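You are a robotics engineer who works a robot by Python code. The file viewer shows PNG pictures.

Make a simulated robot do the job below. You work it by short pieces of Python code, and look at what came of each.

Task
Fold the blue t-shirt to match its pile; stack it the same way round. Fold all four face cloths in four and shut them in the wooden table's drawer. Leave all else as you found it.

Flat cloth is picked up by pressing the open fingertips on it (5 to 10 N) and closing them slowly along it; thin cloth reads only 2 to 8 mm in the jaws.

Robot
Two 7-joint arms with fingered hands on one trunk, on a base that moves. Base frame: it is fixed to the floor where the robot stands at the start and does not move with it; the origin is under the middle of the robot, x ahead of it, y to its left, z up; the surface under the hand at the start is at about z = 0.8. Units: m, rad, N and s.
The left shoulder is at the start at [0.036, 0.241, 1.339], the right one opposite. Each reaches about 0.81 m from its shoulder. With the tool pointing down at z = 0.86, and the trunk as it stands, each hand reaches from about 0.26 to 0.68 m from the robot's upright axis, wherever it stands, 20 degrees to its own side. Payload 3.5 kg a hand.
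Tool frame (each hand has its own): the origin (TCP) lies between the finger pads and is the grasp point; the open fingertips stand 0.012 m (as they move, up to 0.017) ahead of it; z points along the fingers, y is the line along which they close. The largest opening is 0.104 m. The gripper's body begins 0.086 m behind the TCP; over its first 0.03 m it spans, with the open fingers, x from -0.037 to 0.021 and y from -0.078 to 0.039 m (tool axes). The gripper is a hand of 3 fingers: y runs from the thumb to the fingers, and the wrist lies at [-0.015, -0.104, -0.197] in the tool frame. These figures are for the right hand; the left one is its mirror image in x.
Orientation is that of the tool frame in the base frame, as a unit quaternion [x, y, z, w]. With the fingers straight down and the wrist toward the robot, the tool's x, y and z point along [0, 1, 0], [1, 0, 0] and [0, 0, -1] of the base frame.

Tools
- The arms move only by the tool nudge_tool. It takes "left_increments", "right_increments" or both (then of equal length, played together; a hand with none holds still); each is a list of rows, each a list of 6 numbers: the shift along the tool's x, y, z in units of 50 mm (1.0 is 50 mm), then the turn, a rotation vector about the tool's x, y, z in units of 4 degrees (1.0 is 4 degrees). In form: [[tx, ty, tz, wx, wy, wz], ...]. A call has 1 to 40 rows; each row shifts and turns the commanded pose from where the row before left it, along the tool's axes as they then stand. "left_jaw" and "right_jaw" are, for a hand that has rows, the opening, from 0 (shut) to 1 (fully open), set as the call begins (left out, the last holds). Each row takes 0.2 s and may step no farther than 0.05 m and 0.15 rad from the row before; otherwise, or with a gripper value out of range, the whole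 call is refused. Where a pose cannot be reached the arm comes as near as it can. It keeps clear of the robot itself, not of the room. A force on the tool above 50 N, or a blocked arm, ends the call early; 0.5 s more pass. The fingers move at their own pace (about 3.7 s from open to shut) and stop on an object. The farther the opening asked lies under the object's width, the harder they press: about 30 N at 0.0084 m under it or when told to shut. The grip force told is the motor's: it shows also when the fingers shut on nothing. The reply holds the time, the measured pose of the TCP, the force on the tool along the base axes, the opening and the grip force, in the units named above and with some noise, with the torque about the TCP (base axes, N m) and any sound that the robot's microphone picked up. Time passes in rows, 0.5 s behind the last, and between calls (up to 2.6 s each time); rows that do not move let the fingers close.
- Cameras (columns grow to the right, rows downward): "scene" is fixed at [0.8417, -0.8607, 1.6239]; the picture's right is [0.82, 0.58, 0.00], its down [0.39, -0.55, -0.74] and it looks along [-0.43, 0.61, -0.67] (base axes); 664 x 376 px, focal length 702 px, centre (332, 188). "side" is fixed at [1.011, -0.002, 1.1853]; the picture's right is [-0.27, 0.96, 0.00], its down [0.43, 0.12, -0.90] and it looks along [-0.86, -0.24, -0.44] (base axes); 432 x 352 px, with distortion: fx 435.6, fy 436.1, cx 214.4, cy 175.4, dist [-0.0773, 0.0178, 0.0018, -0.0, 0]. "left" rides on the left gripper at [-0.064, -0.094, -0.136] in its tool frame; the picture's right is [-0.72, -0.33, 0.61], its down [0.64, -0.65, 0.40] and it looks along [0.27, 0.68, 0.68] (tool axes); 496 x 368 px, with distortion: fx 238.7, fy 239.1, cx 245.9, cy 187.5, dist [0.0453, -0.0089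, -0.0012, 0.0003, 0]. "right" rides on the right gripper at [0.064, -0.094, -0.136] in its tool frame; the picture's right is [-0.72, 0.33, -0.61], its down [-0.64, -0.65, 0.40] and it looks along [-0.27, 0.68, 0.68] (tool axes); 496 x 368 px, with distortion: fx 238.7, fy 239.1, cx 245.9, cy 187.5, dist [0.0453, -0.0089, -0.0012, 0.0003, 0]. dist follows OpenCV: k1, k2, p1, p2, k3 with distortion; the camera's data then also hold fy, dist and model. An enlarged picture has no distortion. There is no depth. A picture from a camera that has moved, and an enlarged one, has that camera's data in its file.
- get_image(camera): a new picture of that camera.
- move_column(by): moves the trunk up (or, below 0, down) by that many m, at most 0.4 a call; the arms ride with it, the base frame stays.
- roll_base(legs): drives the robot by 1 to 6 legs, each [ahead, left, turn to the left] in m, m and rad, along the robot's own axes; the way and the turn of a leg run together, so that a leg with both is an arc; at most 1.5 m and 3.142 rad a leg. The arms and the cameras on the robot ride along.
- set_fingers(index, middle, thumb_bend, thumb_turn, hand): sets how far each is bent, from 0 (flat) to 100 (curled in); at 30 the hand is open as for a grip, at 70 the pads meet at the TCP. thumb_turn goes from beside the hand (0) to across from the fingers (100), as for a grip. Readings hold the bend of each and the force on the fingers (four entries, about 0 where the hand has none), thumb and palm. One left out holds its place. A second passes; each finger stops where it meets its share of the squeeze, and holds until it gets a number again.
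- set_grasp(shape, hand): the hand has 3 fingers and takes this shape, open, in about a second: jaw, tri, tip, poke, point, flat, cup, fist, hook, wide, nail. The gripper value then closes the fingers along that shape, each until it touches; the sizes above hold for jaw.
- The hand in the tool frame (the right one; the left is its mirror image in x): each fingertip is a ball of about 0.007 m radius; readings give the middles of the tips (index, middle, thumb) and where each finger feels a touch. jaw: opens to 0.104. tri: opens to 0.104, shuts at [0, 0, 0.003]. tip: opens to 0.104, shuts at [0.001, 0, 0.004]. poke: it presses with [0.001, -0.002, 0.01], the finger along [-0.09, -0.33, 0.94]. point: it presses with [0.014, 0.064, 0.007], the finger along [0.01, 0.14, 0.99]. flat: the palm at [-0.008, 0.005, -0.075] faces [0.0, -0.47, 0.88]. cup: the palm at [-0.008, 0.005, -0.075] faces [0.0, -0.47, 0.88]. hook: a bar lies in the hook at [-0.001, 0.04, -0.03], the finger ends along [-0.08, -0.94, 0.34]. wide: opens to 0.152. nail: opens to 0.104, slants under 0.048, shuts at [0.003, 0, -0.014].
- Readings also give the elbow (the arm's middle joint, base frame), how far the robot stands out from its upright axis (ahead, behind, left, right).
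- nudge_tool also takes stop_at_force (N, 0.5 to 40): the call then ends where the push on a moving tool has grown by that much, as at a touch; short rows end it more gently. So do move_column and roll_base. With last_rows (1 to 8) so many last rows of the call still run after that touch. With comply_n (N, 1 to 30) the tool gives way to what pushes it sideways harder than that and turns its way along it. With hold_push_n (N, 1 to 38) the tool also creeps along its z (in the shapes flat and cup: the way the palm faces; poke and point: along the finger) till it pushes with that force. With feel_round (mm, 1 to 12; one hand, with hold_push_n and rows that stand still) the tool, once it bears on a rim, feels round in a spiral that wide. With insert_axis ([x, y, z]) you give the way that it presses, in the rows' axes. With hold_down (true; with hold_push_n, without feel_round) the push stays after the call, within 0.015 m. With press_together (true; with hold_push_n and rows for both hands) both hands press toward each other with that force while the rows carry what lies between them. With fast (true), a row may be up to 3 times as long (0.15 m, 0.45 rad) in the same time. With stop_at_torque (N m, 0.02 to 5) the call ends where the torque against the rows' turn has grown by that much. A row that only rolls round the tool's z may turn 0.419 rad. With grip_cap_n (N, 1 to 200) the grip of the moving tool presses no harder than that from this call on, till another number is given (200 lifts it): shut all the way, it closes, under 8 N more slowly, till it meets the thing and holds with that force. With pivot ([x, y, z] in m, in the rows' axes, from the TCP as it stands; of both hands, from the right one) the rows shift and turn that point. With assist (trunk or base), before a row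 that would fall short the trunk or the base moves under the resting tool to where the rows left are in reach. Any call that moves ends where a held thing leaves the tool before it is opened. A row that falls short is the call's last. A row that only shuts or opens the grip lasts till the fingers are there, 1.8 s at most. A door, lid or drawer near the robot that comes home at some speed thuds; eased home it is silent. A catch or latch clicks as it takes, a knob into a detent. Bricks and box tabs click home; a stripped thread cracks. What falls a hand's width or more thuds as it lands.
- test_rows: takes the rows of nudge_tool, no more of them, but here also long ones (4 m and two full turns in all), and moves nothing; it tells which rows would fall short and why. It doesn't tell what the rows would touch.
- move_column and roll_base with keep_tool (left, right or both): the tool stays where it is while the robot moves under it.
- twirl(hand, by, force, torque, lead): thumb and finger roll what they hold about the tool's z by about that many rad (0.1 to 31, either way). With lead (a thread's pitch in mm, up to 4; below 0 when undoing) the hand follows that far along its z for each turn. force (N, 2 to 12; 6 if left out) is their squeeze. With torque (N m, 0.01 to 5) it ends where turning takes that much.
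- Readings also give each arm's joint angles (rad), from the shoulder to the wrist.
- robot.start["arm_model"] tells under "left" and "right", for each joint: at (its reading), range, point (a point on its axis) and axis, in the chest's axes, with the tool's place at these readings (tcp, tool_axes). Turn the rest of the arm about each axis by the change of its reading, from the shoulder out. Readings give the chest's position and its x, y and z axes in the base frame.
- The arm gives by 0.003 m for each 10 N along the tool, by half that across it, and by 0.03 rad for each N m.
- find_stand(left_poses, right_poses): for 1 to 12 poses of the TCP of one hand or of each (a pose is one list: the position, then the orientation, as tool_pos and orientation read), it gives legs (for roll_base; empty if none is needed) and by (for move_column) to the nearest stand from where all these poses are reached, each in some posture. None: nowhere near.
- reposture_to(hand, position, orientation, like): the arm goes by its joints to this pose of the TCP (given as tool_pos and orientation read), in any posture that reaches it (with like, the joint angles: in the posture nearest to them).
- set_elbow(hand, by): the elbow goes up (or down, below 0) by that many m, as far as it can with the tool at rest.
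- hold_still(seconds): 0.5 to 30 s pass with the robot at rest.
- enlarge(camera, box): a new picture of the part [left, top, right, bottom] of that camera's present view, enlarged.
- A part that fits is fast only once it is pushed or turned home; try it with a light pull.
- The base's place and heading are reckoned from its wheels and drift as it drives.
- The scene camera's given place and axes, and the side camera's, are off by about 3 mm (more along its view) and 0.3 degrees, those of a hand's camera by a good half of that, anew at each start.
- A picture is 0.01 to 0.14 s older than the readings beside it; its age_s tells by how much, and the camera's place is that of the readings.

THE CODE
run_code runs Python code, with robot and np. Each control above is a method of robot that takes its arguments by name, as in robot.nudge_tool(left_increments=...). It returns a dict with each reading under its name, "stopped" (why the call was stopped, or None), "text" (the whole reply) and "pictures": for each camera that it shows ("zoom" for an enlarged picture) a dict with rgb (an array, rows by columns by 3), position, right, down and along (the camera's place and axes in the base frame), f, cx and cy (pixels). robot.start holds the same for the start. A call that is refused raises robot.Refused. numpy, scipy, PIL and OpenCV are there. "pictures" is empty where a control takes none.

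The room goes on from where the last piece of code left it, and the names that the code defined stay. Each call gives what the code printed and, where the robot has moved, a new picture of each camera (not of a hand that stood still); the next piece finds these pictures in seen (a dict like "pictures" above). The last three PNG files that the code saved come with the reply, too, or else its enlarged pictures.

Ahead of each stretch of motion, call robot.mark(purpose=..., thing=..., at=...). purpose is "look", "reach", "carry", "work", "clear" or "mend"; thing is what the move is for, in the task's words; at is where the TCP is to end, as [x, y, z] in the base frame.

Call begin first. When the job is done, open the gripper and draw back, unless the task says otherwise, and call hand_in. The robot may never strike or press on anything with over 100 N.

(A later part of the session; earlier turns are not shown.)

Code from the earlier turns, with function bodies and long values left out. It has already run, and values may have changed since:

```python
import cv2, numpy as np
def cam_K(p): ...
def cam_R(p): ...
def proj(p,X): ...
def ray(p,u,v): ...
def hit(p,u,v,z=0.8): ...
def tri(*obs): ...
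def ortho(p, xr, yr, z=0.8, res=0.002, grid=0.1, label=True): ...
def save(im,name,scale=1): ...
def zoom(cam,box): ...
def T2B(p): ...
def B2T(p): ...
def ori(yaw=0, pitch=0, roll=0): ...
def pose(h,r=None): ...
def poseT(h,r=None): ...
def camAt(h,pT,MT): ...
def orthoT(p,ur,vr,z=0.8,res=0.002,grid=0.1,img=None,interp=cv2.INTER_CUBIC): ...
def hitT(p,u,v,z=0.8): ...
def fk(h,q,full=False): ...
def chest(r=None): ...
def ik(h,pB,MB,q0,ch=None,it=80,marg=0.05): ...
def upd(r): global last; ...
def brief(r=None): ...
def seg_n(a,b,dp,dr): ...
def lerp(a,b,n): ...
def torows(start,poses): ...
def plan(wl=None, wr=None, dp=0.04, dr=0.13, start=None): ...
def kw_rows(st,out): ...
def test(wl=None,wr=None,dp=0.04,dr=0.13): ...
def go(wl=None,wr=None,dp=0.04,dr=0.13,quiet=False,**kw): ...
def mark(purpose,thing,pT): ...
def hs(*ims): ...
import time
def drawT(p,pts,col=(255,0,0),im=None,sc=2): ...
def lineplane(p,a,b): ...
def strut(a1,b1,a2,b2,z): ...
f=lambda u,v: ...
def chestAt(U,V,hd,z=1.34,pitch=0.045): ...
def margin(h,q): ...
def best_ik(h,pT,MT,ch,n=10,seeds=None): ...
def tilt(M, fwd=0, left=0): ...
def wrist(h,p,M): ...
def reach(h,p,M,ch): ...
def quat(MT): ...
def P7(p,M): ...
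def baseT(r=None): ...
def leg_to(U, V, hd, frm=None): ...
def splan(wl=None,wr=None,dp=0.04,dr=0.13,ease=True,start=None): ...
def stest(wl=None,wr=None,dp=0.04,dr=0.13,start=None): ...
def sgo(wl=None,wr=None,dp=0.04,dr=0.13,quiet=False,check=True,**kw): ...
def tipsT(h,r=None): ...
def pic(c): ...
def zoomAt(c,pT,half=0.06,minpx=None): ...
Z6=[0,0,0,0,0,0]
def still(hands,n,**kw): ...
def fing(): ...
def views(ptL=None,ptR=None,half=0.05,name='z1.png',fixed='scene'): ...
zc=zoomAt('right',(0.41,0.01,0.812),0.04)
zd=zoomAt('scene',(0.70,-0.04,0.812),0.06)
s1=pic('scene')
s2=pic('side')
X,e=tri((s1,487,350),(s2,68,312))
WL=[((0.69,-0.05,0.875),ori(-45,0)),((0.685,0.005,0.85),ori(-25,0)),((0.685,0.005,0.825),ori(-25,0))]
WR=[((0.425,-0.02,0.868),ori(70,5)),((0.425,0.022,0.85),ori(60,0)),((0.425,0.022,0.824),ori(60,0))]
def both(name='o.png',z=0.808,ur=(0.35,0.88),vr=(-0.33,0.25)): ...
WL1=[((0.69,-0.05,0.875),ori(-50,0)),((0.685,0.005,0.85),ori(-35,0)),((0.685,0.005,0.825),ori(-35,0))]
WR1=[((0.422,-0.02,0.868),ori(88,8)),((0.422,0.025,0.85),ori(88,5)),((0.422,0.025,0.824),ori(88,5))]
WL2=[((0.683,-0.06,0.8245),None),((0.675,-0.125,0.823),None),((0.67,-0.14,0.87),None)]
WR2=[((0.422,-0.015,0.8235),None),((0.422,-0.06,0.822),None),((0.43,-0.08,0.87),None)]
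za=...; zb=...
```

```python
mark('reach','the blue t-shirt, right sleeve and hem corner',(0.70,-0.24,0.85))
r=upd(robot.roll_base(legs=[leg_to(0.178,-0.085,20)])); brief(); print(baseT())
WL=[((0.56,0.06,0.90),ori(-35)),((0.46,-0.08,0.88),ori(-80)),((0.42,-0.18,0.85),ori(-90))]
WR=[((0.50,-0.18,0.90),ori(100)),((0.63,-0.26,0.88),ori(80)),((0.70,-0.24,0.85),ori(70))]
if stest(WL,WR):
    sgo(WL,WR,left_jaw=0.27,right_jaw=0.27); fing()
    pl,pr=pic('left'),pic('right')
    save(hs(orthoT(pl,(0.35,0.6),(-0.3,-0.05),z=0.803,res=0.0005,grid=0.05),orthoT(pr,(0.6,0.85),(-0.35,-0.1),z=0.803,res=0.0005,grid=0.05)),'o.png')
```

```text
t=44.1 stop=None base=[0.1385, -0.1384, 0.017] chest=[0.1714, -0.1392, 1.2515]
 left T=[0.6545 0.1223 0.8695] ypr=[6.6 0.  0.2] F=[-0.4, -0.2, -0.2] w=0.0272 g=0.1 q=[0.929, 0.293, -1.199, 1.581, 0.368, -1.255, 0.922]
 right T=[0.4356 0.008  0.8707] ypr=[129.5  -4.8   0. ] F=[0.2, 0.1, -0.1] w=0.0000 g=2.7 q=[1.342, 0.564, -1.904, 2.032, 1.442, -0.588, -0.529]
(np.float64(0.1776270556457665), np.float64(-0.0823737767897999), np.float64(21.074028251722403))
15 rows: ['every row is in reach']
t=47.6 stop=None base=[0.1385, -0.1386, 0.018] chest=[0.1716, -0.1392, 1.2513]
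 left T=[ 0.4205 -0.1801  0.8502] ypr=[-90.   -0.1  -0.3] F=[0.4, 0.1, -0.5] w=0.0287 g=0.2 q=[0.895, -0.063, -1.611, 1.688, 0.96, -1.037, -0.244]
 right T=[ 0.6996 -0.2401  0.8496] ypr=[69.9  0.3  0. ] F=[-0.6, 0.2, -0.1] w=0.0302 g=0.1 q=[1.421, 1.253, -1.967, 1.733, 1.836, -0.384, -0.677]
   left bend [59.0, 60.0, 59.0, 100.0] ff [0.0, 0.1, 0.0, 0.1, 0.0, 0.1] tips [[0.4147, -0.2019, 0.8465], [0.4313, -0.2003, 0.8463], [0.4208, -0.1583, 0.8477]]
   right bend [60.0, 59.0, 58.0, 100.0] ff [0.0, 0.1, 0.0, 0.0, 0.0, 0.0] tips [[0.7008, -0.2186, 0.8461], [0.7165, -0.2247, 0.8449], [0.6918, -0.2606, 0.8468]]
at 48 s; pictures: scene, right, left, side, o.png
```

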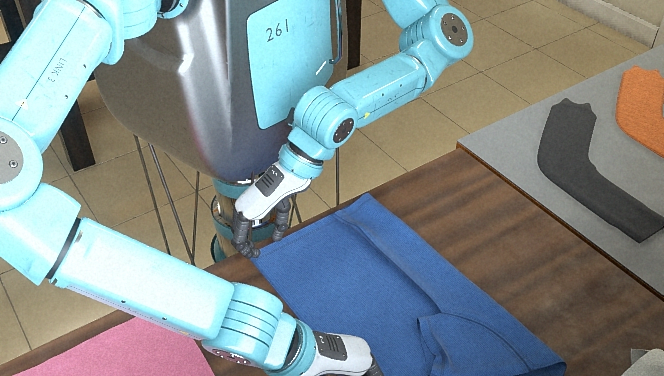

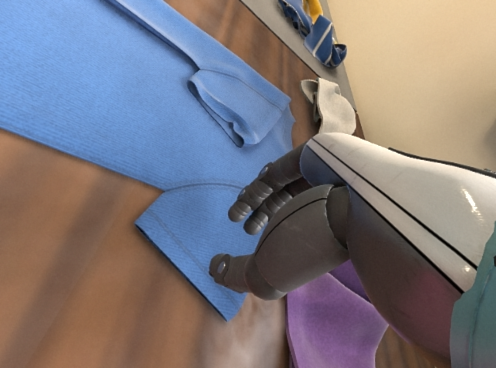

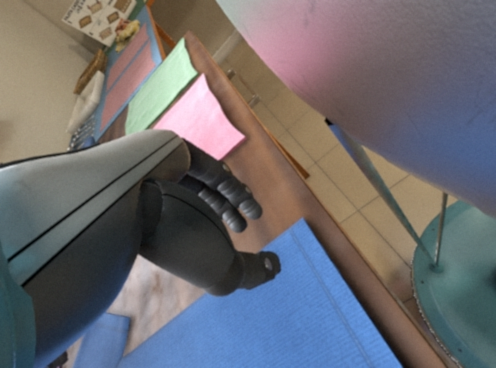

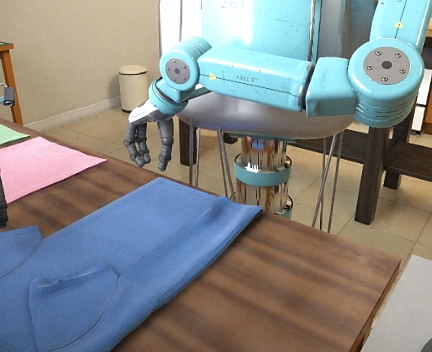

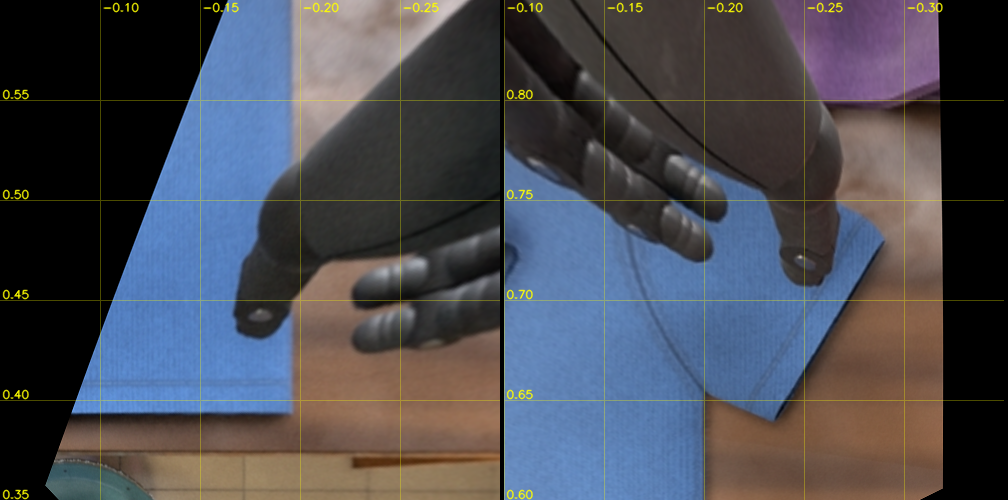

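```python
def pinch(hands,n=7,f=7,nclose=7):
    still(hands,n,hold_push_n=f); 
    z={h:poseT(h)[0][2].round(4) for h in hands}
    still(hands,nclose,hold_push_n=f,**{h+'_jaw':0.0 for h in hands}); print('press z',z); brief(); fing()
mark('reach','the blue t-shirt, right sleeve and hem corner',(0.699,-0.2475,0.812))
sgo([((0.418,-0.177,0.818),ori(-90))],[((0.699,-0.2475,0.818),ori(70))],dp=0.015)
mark('work','pinch the blue t-shirt',(0.699,-0.2475,0.812))
pinch(('left','right')); views(fixed='side'); both()
```

```text
t=48.7 stop=None base=[0.1385, -0.1386, 0.018] chest=[0.1715, -0.1393, 1.2514]
 left T=[ 0.4182 -0.1773  0.8187] ypr=[-89.9  -0.    0.5] F=[-0.1, 0.5, 0.5] w=0.0287 g=0.0 q=[0.827, -0.045, -1.627, 1.632, 0.911, -0.99, -0.307]
 right T=[ 0.6993 -0.248   0.818 ] ypr=[70.  -0.4 -0.2] F=[0.1, 0.3, 0.3] w=0.0302 g=0.1 q=[1.288, 1.22, -1.909, 1.648, 1.972, -0.33, -0.86]
press z {'left': np.float64(0.8125), 'right': np.float64(0.8118)}
t=53.8 stop=None base=[0.1385, -0.1386, 0.018] chest=[0.171, -0.139, 1.2514]
 left T=[ 0.4183 -0.1777  0.8129] ypr=[-89.9  -0.1   0.6] F=[1.8, -0.5, 7.4] w=0.0000 g=29.8 q=[0.819, -0.047, -1.63, 1.614, 0.908, -0.974, -0.321]
 right T=[ 0.7004 -0.2467  0.8123] ypr=[69.9 -0.7 -0.2] F=[0.2, -0.3, 5.7] w=0.0031 g=30.2 q=[1.255, 1.206, -1.885, 1.627, 1.998, -0.323, -0.895]
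   left bend [71.0, 71.0, 70.0, 100.0] ff [0.0, 0.0, 0.0, 0.0, 0.0, 0.0] tips [[0.4124, -0.1794, 0.8088], [0.4276, -0.1803, 0.8095], [0.4188, -0.1708, 0.8087]]
   right bend [69.0, 71.0, 69.0, 100.0] ff [0.1, 0.0, 0.0, 0.0, 0.1, 0.0] tips [[0.6987, -0.2364, 0.8088], [0.7113, -0.2451, 0.81], [0.6969, -0.2508, 0.811]]
at 54 s; pictures: scene, right, left, side, z1.png, o.png
```

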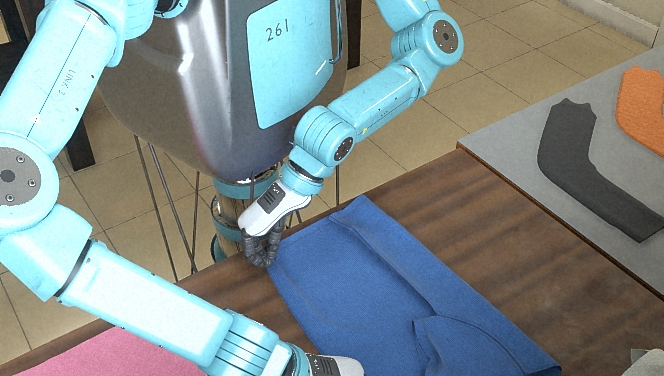

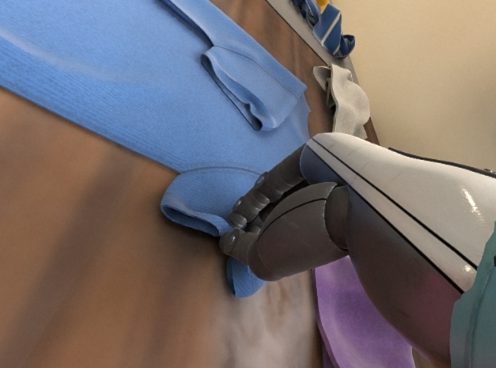

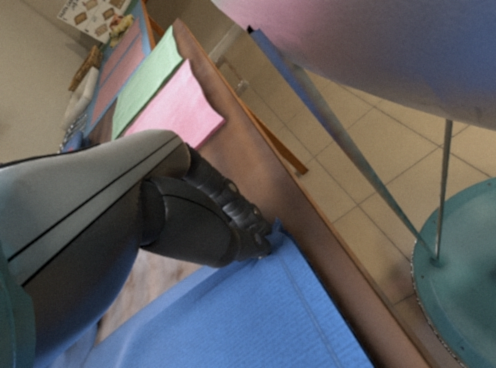

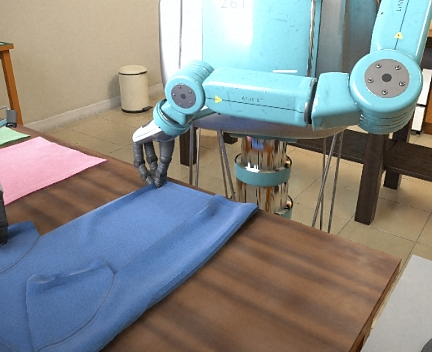

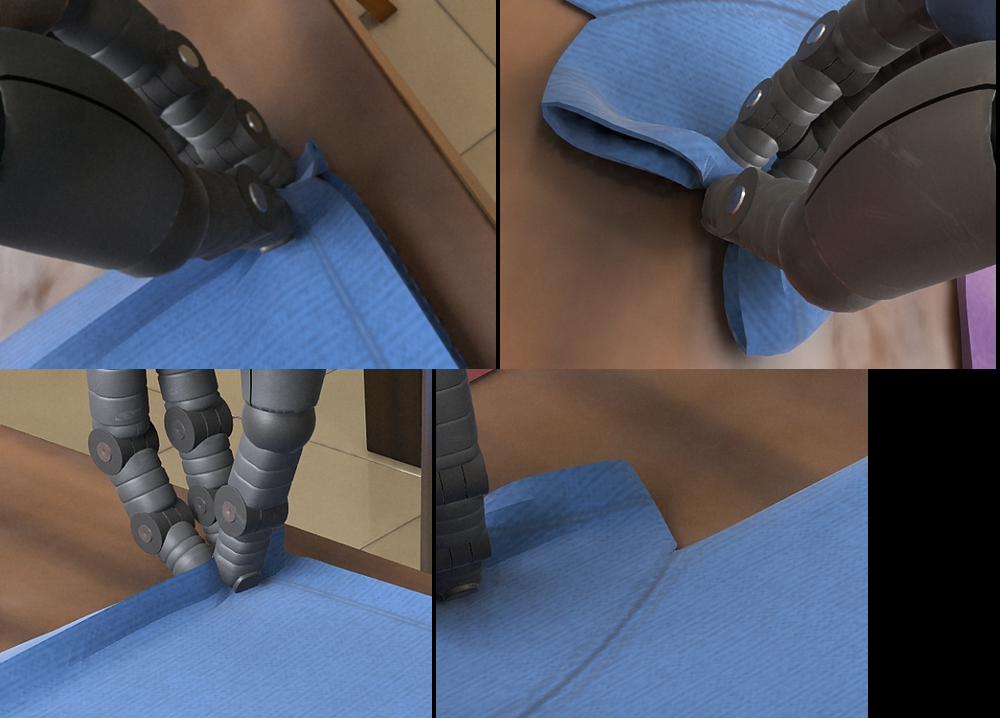

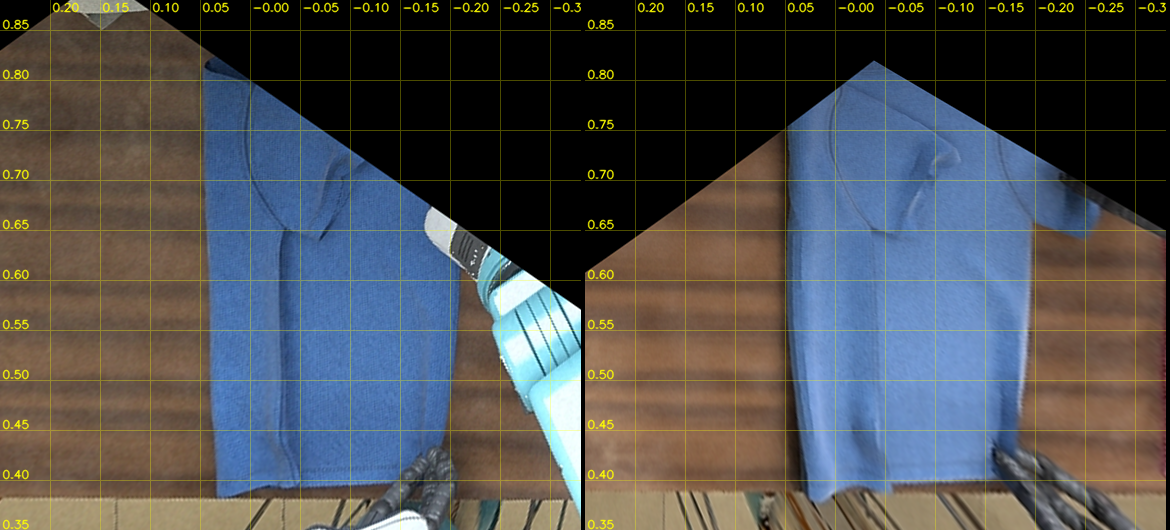

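```python
mark('work','fold the right side of the blue t-shirt',(0.705,-0.016,0.838))
WR=[((0.702,-0.235,0.845),ori(72)),((0.704,-0.19,0.887),ori(78,-5)),((0.706,-0.13,0.905),ori(84,-12)),((0.706,-0.07,0.89),ori(90,-24)),((0.706,-0.03,0.86),ori(94,-35)),((0.705,-0.016,0.838),ori(96,-42))]
WL=[((0.418,-0.172,0.826),ori(-90)),((0.417,-0.158,0.838),ori(-90,6)),((0.417,-0.14,0.843),ori(-90,14)),((0.417,-0.122,0.840),ori(-90,25)),((0.417,-0.108,0.833),ori(-90,35)),((0.417,-0.102,0.826),ori(-90,40))]
if stest(WL,WR,dp=0.018,dr=0.09):
    sgo(WL,WR,dp=0.018,dr=0.09); fing(); views(half=0.09,fixed='side'); both()
```

```text
17 rows: ['every row is in reach']
t=57.7 stop=None base=[0.1385, -0.1386, 0.018] chest=[0.1714, -0.1396, 1.2518]
 left T=[ 0.4169 -0.1018  0.8228] ypr=[-89.9 -39.9  -0.2] F=[-0.7, -0.9, -1.4] w=0.0000 g=29.6 q=[0.527, 0.365, -1.29, 1.559, 1.983, -0.771, -1.634]
 right T=[ 0.7029 -0.0171  0.8334] ypr=[96.5 42.2  0.5] F=[-2.1, -0.5, 1.1] w=0.0027 g=30.1 q=[1.454, 0.056, -2.025, 0.82, 1.695, -1.171, -0.517]
   left bend [71.0, 71.0, 70.0, 100.0] ff [0.0, 0.0, 0.1, 0.1, 0.0, 0.0] tips [[0.4109, -0.1058, 0.8209], [0.4261, -0.1061, 0.8218], [0.4173, -0.0992, 0.8152]]
   right bend [68.0, 71.0, 69.0, 100.0] ff [0.2, 0.0, 0.0, 0.0, 0.1, 0.0] tips [[0.6973, -0.0133, 0.8247], [0.7125, -0.0148, 0.8289], [0.7015, -0.0218, 0.8359]]
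at 58 s; pictures: scene, right, left, side, z1.png, o.png
```

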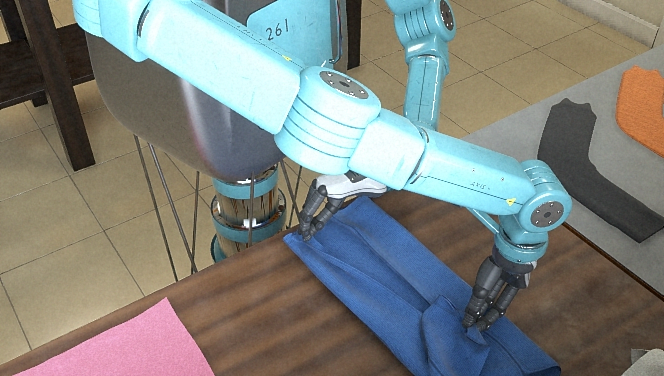

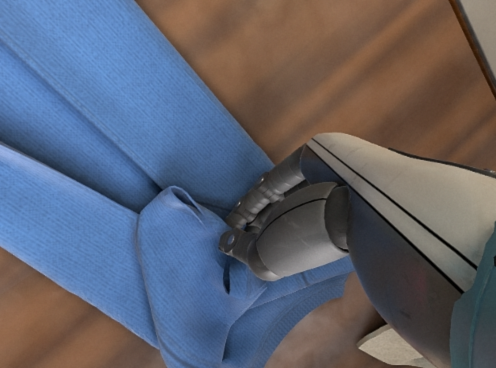

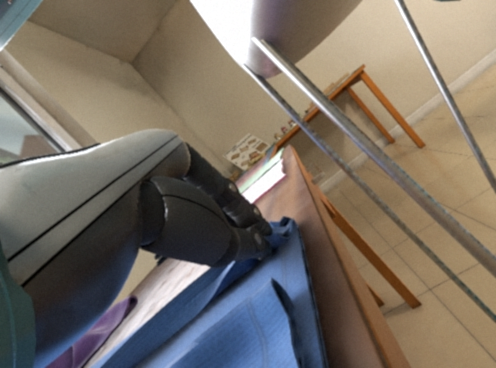

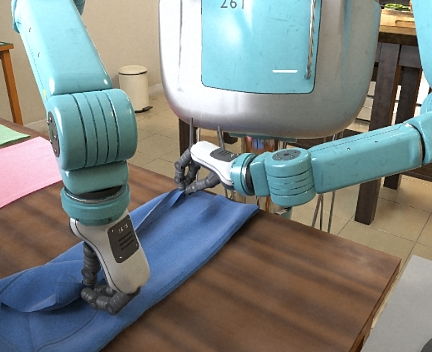

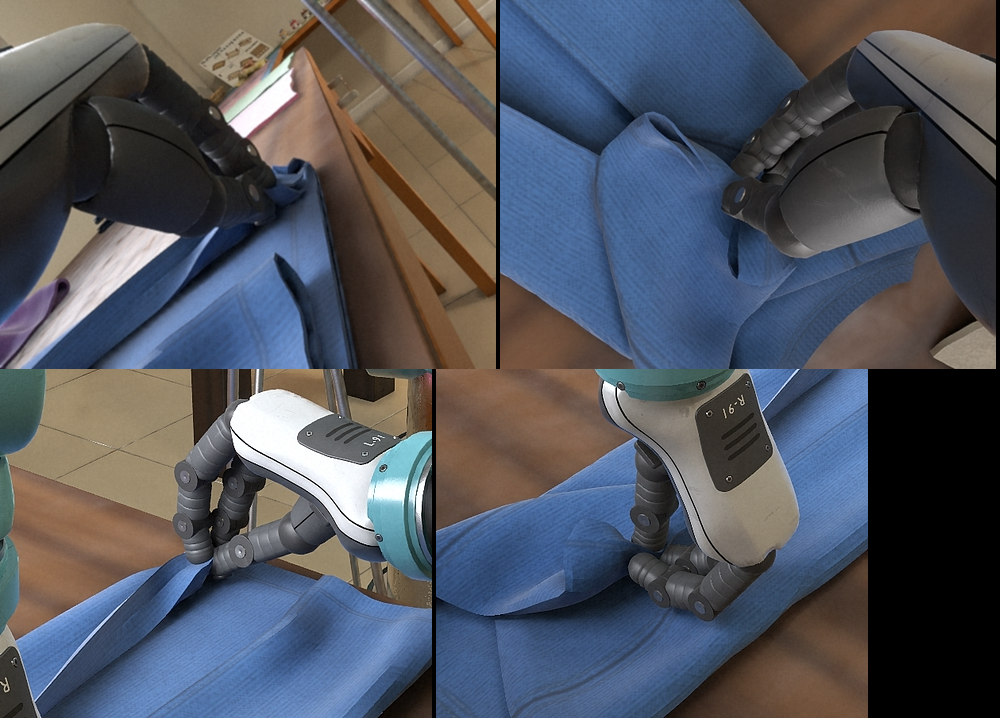

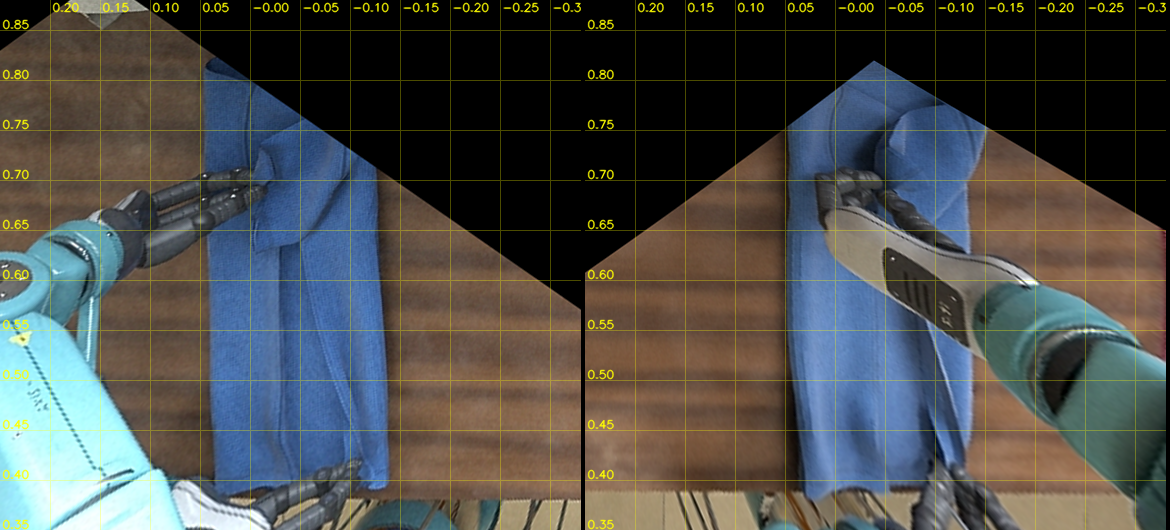

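```python
pr=pic('right'); zr=zoom('right',(110,170,376,368)); zs=zoom('side',(0,225,150,352))
save(hs(cv2.resize(zr['rgb'],None,fx=1.5,fy=1.5),cv2.resize(zs['rgb'],None,fx=1.5,fy=1.5)),'z1.png')
save(orthoT(pr,(0.5,0.9),(-0.22,0.1),z=0.812,res=0.0006,grid=0.05),'o.png')
```

```text
at 58 s; pictures: z1.png, o.png
```

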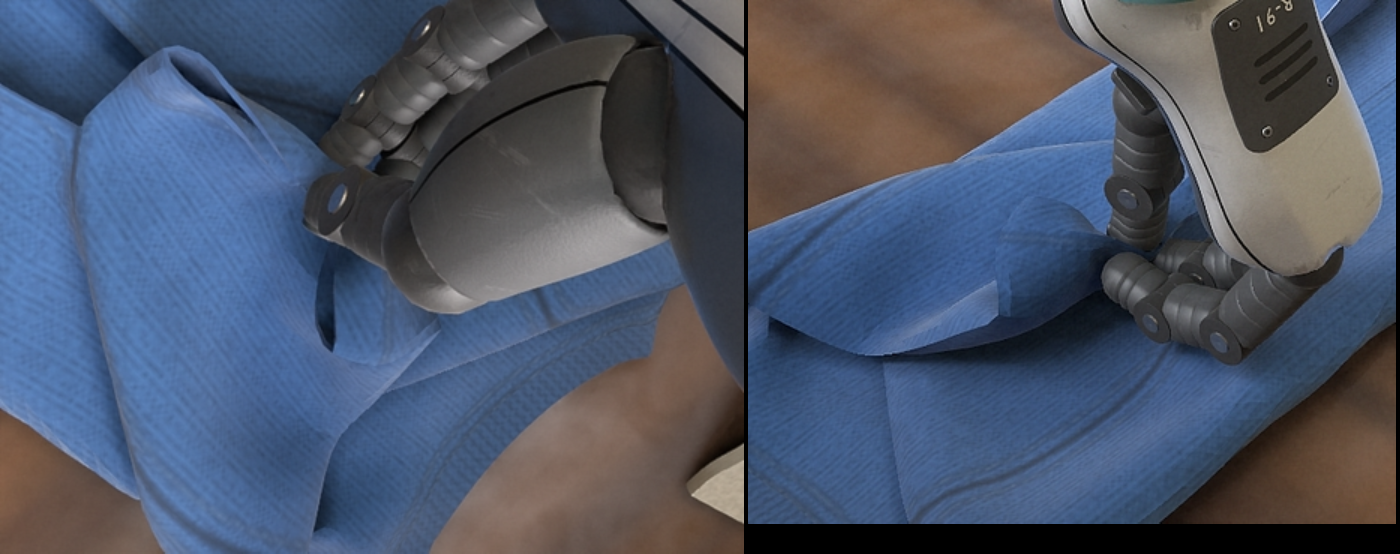

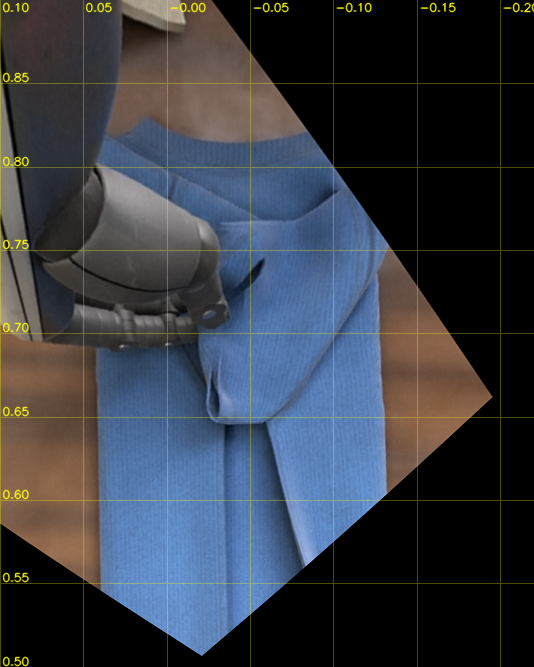

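```python
def rgo(wl=None,wr=None,pre=0,post=0,dp=0.04,dr=0.13,quiet=False,**kw):
    st,out=splan(wl,wr,dp,dr); k=kw_rows(st,out)
    t=robot.test_rows(**k)['text']
    if 'every row is in reach' not in t: raise RuntimeError(t)
    k={n:[Z6]*pre+v+[Z6]*post for n,v in k.items()}
    r=upd(robot.nudge_tool(**k,**kw))
    if not quiet: brief()
    return r
mark('clear','the right side of the blue t-shirt',(0.71,-0.01,0.88))
WR0=[((0.703,-0.010,0.842),ori(94,-38)),((0.70,0.005,0.875),ori(85,-22))]
WL0=[((0.417,-0.097,0.830),ori(-90,37)),((0.42,-0.088,0.858),ori(-90,20))]
WR1=[((0.705,-0.04,0.885),ori(60,-8)),((0.712,-0.075,0.86),ori(50,0)),((0.712,-0.075,0.835),ori(50,0))]
WL1=[((0.422,-0.11,0.86),ori(-88,8)),((0.422,-0.127,0.845),ori(-88,5)),((0.422,-0.127,0.824),ori(-88,5))]
WR2=[((0.708,-0.02,0.833),None),((0.704,0.03,0.833),None),((0.70,0.04,0.885),None)]
WL2=[((0.422,-0.10,0.8235),None),((0.422,-0.068,0.8235),None),((0.425,-0.06,0.875),None)]
if stest(WL0+WL1+WL2,WR0+WR1+WR2,dp=0.03):
    rgo(WL0,WR0,pre=3,dp=0.015,left_jaw=0.22,right_jaw=0.25)
    views((0.42,-0.11,0.815),(0.71,-0.03,0.825),half=0.08,fixed='side'); both()
```

```text
17 rows: ['every row is in reach']
t=60.4 stop=None base=[0.1385, -0.1386, 0.018] chest=[0.1714, -0.1393, 1.2518]
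 left T=[ 0.4199 -0.0874  0.8584] ypr=[-89.8 -20.1  -0.3] F=[0.0, 0.1, -1.2] w=0.0221 g=0.0 q=[0.887, 0.403, -1.571, 1.874, 1.429, -0.653, -0.773]
 right T=[0.6996 0.0052 0.8748] ypr=[85.1 22.  -0. ] F=[-1.1, 0.0, 0.0] w=0.0280 g=0.0 q=[1.569, 0.339, -1.962, 1.244, 1.689, -0.887, -0.241]
at 60 s; pictures: scene, right, left, side, z1.png, o.png
```

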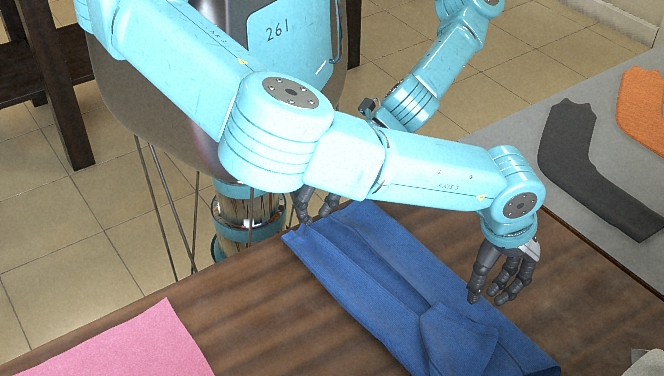

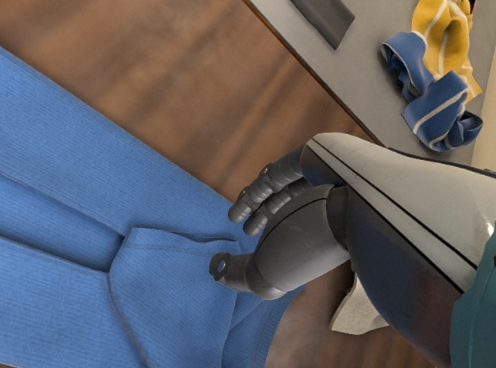

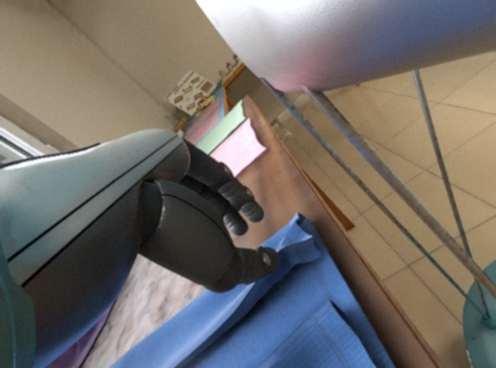

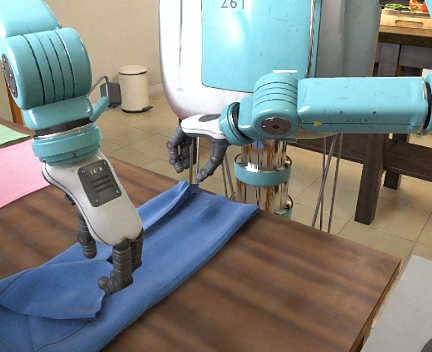

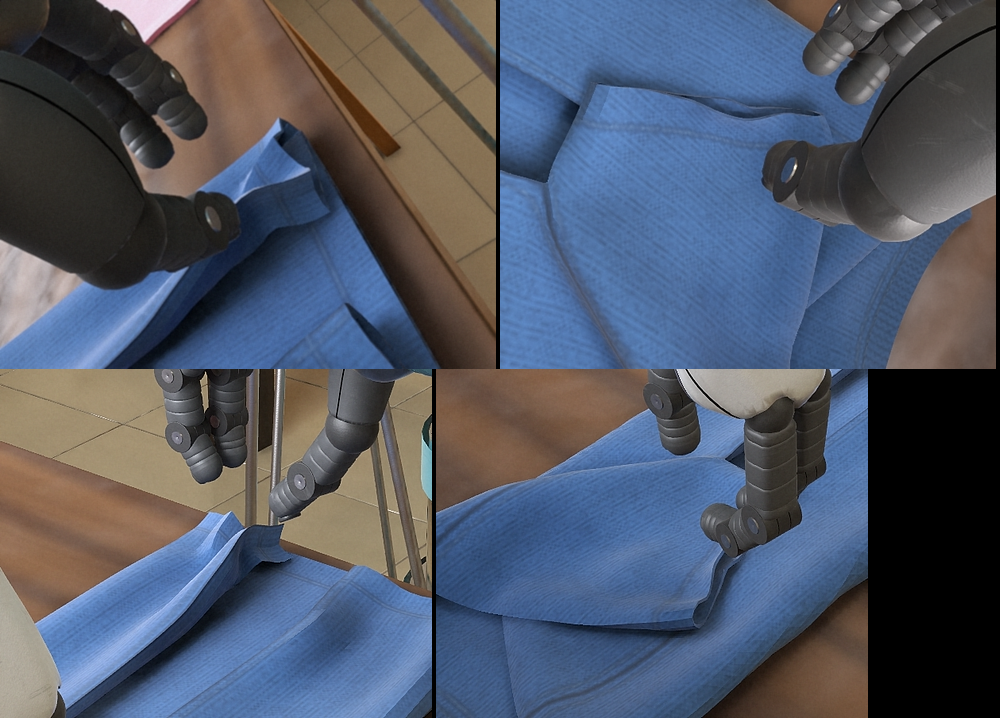

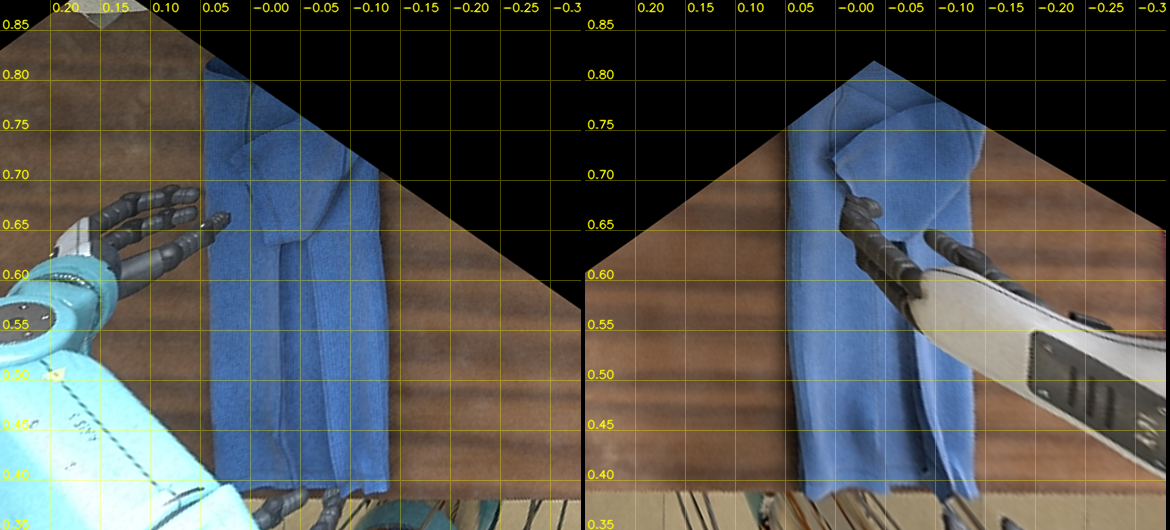

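```python
mark('work','smooth the hem corner of the blue t-shirt',(0.422,-0.068,0.824))
WR1=[((0.69,-0.05,0.91),ori(70,-8)),((0.67,-0.12,0.93),ori(58,0)),((0.66,-0.17,0.94),ori(52,0))]
WL1=[((0.422,-0.11,0.862),ori(-88,8)),((0.422,-0.128,0.848),ori(-88,5)),((0.422,-0.128,0.824),ori(-88,5))]
WL2=[((0.422,-0.10,0.8235),None),((0.422,-0.068,0.8235),None),((0.43,-0.058,0.88),None)]
rgo(WL1,WR1,dp=0.03,left_jaw=0.0)
rgo(WL2,None,dp=0.014)
both(); 
pr=pic('right')
save(hs(cv2.resize(zoomAt('side',(0.43,-0.06,0.812),0.09)['rgb'],None,fx=1.5,fy=1.5),orthoT(pr,(0.35,0.9),(-0.22,0.12),z=0.808,res=0.001,grid=0.05)),'z1.png')
```

```text
t=62.5 stop=None base=[0.1385, -0.1386, 0.018] chest=[0.1716, -0.1393, 1.2514]
 left T=[ 0.4221 -0.128   0.8235] ypr=[-87.9  -4.9   0.4] F=[-0.5, -0.5, 0.2] w=0.0000 g=28.3 q=[0.897, 0.155, -1.653, 1.775, 0.997, -0.841, -0.326]
 right T=[ 0.6597 -0.1698  0.941 ] ypr=[51.9  0.1 -0.2] F=[-0.2, 0.7, 0.1] w=0.0280 g=0.1 q=[1.665, 1.267, -1.995, 2.204, 0.885, -0.684, 0.702]
t=65.4 stop=None base=[0.1385, -0.1386, 0.018] chest=[0.1717, -0.1394, 1.2511]
 left T=[ 0.4314 -0.0581  0.8804] ypr=[-87.9  -4.9   0.4] F=[0.2, -0.4, -0.5] w=0.0000 g=3.3 q=[1.047, 0.367, -1.59, 1.995, 1.175, -0.89, -0.356]
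 right T=[ 0.6598 -0.1698  0.9409] ypr=[51.9  0.1 -0.2] F=[0.0, 0.7, 0.3] w=0.0280 g=0.0 q=[1.667, 1.265, -1.995, 2.203, 0.888, -0.686, 0.698]
at 65 s; pictures: scene, right, left, side, o.png, z1.png
```

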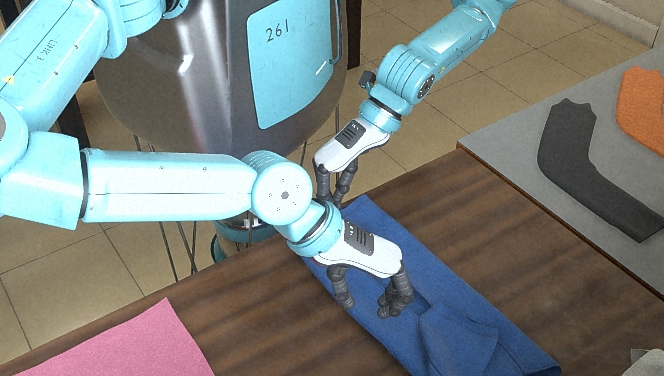

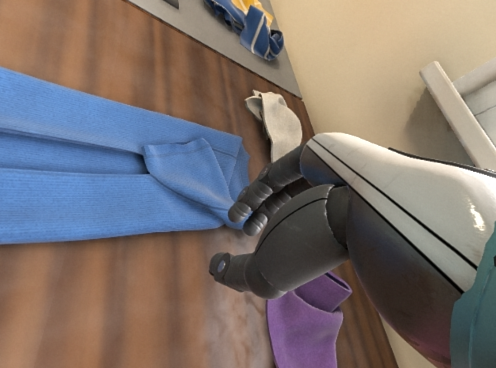

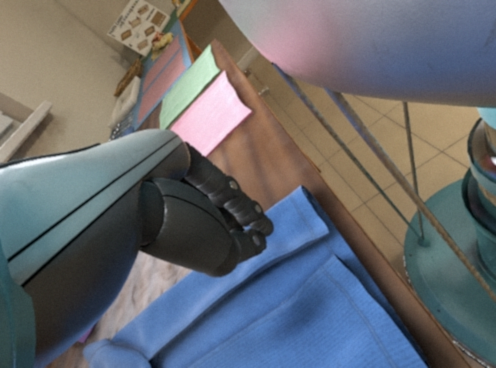

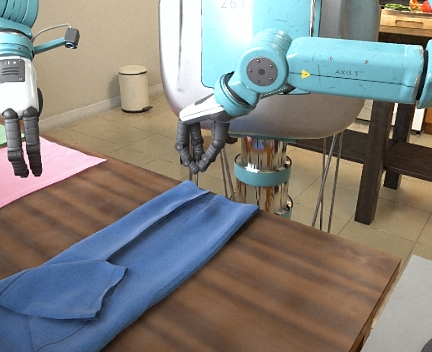

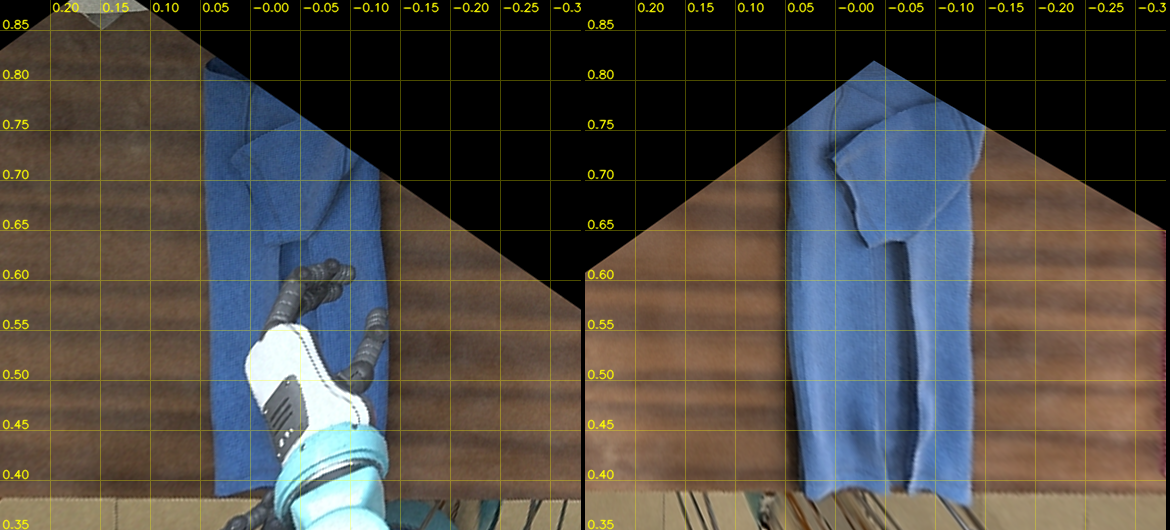

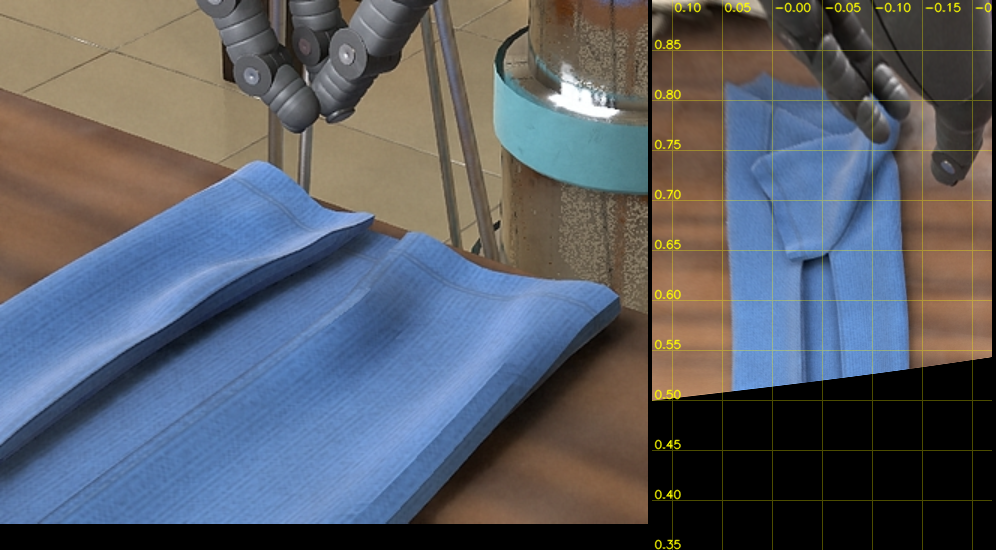

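```python
mark('reach','the hem of the blue t-shirt',(0.41,-0.05,0.85))
r=upd(robot.roll_base(legs=[leg_to(0.085,-0.048,0)])); brief(); print(baseT())
WL=[((0.385,-0.01,0.885),ori(-65)),((0.41,0.014,0.85),ori(-30))]
WR=[((0.46,-0.20,0.90),ori(30)),((0.41,-0.115,0.85),ori(30))]
ok=stest(WL,WR)
FL=[((0.41,0.014,0.812),None),((0.47,0.014,0.89),None),((0.60,0.014,0.94),None),((0.70,0.014,0.90),None)]
FR=[((0.41,-0.115,0.812),None),((0.47,-0.115,0.89),None),((0.60,-0.115,0.94),None),((0.70,-0.115,0.90),None)]
stest(WL+FL,WR+FR)
if ok:
    sgo(WL,WR,left_jaw=0.28,right_jaw=0.28); fing()
    pl,pr=pic('left'),pic('right')
    save(hs(orthoT(pl,(0.35,0.6),(-0.18,0.08),z=0.806,res=0.0005,grid=0.05),orthoT(pr,(0.35,0.6),(-0.18,0.08),z=0.806,res=0.0005,grid=0.05)),'o.png')
```

```text
t=67.2 stop=None base=[0.0617, -0.0745, -0.349] chest=[0.0938, -0.0873, 1.2512]
 left T=[ 0.3301 -0.1171  0.8803] ypr=[-109.1   -4.9    0.4] F=[0.2, -0.8, -0.6] w=0.0000 g=2.7 q=[1.045, 0.367, -1.59, 1.997, 1.173, -0.89, -0.356]
 right T=[ 0.5032 -0.3039  0.941 ] ypr=[30.7  0.2 -0.1] F=[-0.1, 0.1, 0.1] w=0.0280 g=0.1 q=[1.667, 1.265, -1.995, 2.203, 0.888, -0.686, 0.698]
(np.float64(0.08354476260087194), np.float64(-0.048758718625123314), np.float64(0.10377294993427352))
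11 rows: ['every row is in reach']
24 rows: ['every row is in reach']
t=69.8 stop=None base=[0.0615, -0.0743, -0.349] chest=[0.0939, -0.0873, 1.2505]
 left T=[0.4096 0.0143 0.8503] ypr=[-29.9  -0.1  -0.1] F=[0.1, 0.2, 0.5] w=0.0293 g=0.0 q=[0.604, 0.66, -1.312, 2.272, 0.15, -1.314, 0.935]
 right T=[ 0.4092 -0.1149  0.8495] ypr=[30.2 -0.2 -0. ] F=[0.1, -0.3, 0.1] w=0.0297 g=0.1 q=[1.187, 0.637, -1.936, 2.272, 0.185, -1.225, 1.442]
   left bend [59.0, 59.0, 59.0, 100.0] ff [0.1, 0.0, 0.0, 0.0, 0.0, 0.1] tips [[0.4255, -0.0017, 0.8464], [0.4348, 0.014, 0.8465], [0.3897, 0.0259, 0.8475]]
   right bend [59.0, 59.0, 58.0, 100.0] ff [0.0, 0.0, 0.0, 0.1, 0.0, 0.0] tips [[0.4246, -0.0992, 0.8459], [0.4331, -0.1138, 0.8461], [0.3912, -0.1256, 0.8463]]
at 70 s; pictures: scene, right, left, side, o.png
```

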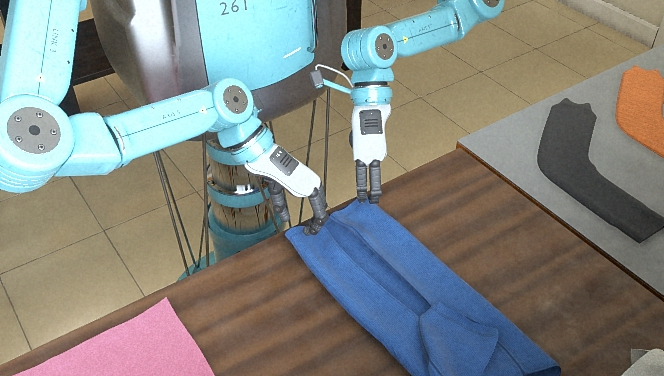

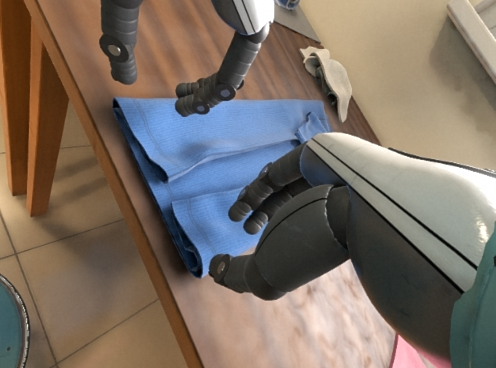

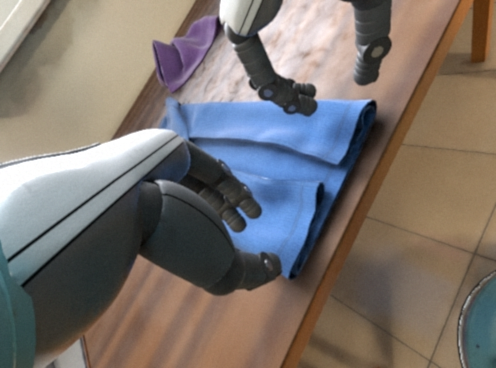

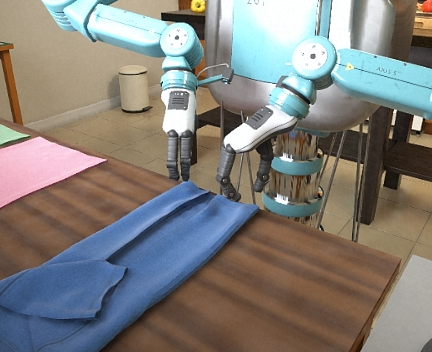

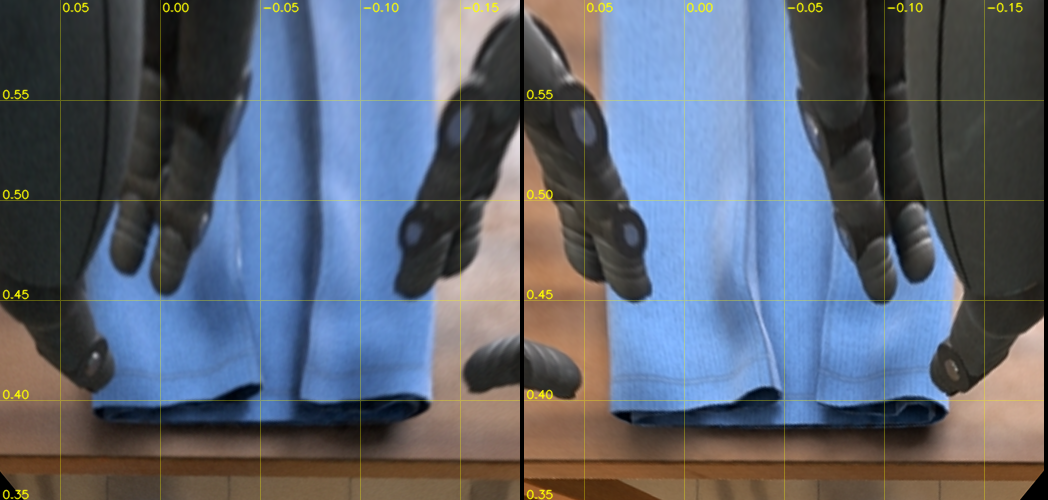

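```python
sgo([((0.4055,0.009,0.82),ori(-27))],[((0.4055,-0.108,0.82),ori(27))],dp=0.015)
mark('work','pinch the hem of the blue t-shirt',(0.4055,-0.05,0.812))
pinch(('left','right'),n=8); views(fixed='scene'); both()
```

```text
t=70.8 stop=None base=[0.0615, -0.0743, -0.349] chest=[0.094, -0.0873, 1.2505]
 left T=[0.4057 0.0081 0.8195] ypr=[-27.1  -0.1   0.2] F=[0.3, -0.7, 0.2] w=0.0293 g=0.0 q=[0.538, 0.613, -1.335, 2.187, 0.042, -1.286, 0.981]
 right T=[ 0.4058 -0.1085  0.8199] ypr=[27.  0.  0.] F=[0.0, 0.2, 0.6] w=0.0297 g=0.1 q=[1.094, 0.588, -1.934, 2.187, 0.108, -1.244, 1.496]
press z {'left': np.float64(0.8141), 'right': np.float64(0.8143)}
t=76.4 stop=None base=[0.0615, -0.0743, -0.349] chest=[0.0935, -0.0872, 1.2505]
 left T=[0.4059 0.0077 0.8149] ypr=[-27.2  -0.4   0.2] F=[-0.6, -1.6, 7.2] w=0.0000 g=29.8 q=[0.529, 0.613, -1.337, 2.171, 0.028, -1.267, 0.981]
 right T=[ 0.4065 -0.1075  0.8147] ypr=[27.  -0.4 -0.1] F=[1.0, -0.7, 6.7] w=0.0000 g=29.7 q=[1.079, 0.583, -1.934, 2.169, 0.089, -1.236, 1.496]
   left bend [71.0, 70.0, 70.0, 100.0] ff [0.0, 0.0, 0.0, 0.0, 0.0, 0.1] tips [[0.4046, 0.0014, 0.8121], [0.4146, 0.016, 0.8096], [0.4024, 0.0115, 0.8121]]
   right bend [70.0, 71.0, 70.0, 100.0] ff [0.1, 0.0, 0.0, 0.0, 0.0, 0.0] tips [[0.406, -0.1009, 0.8108], [0.4151, -0.1128, 0.8113], [0.3973, -0.1118, 0.8113]]
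at 76 s; pictures: scene, right, left, side, z1.png, o.png
```

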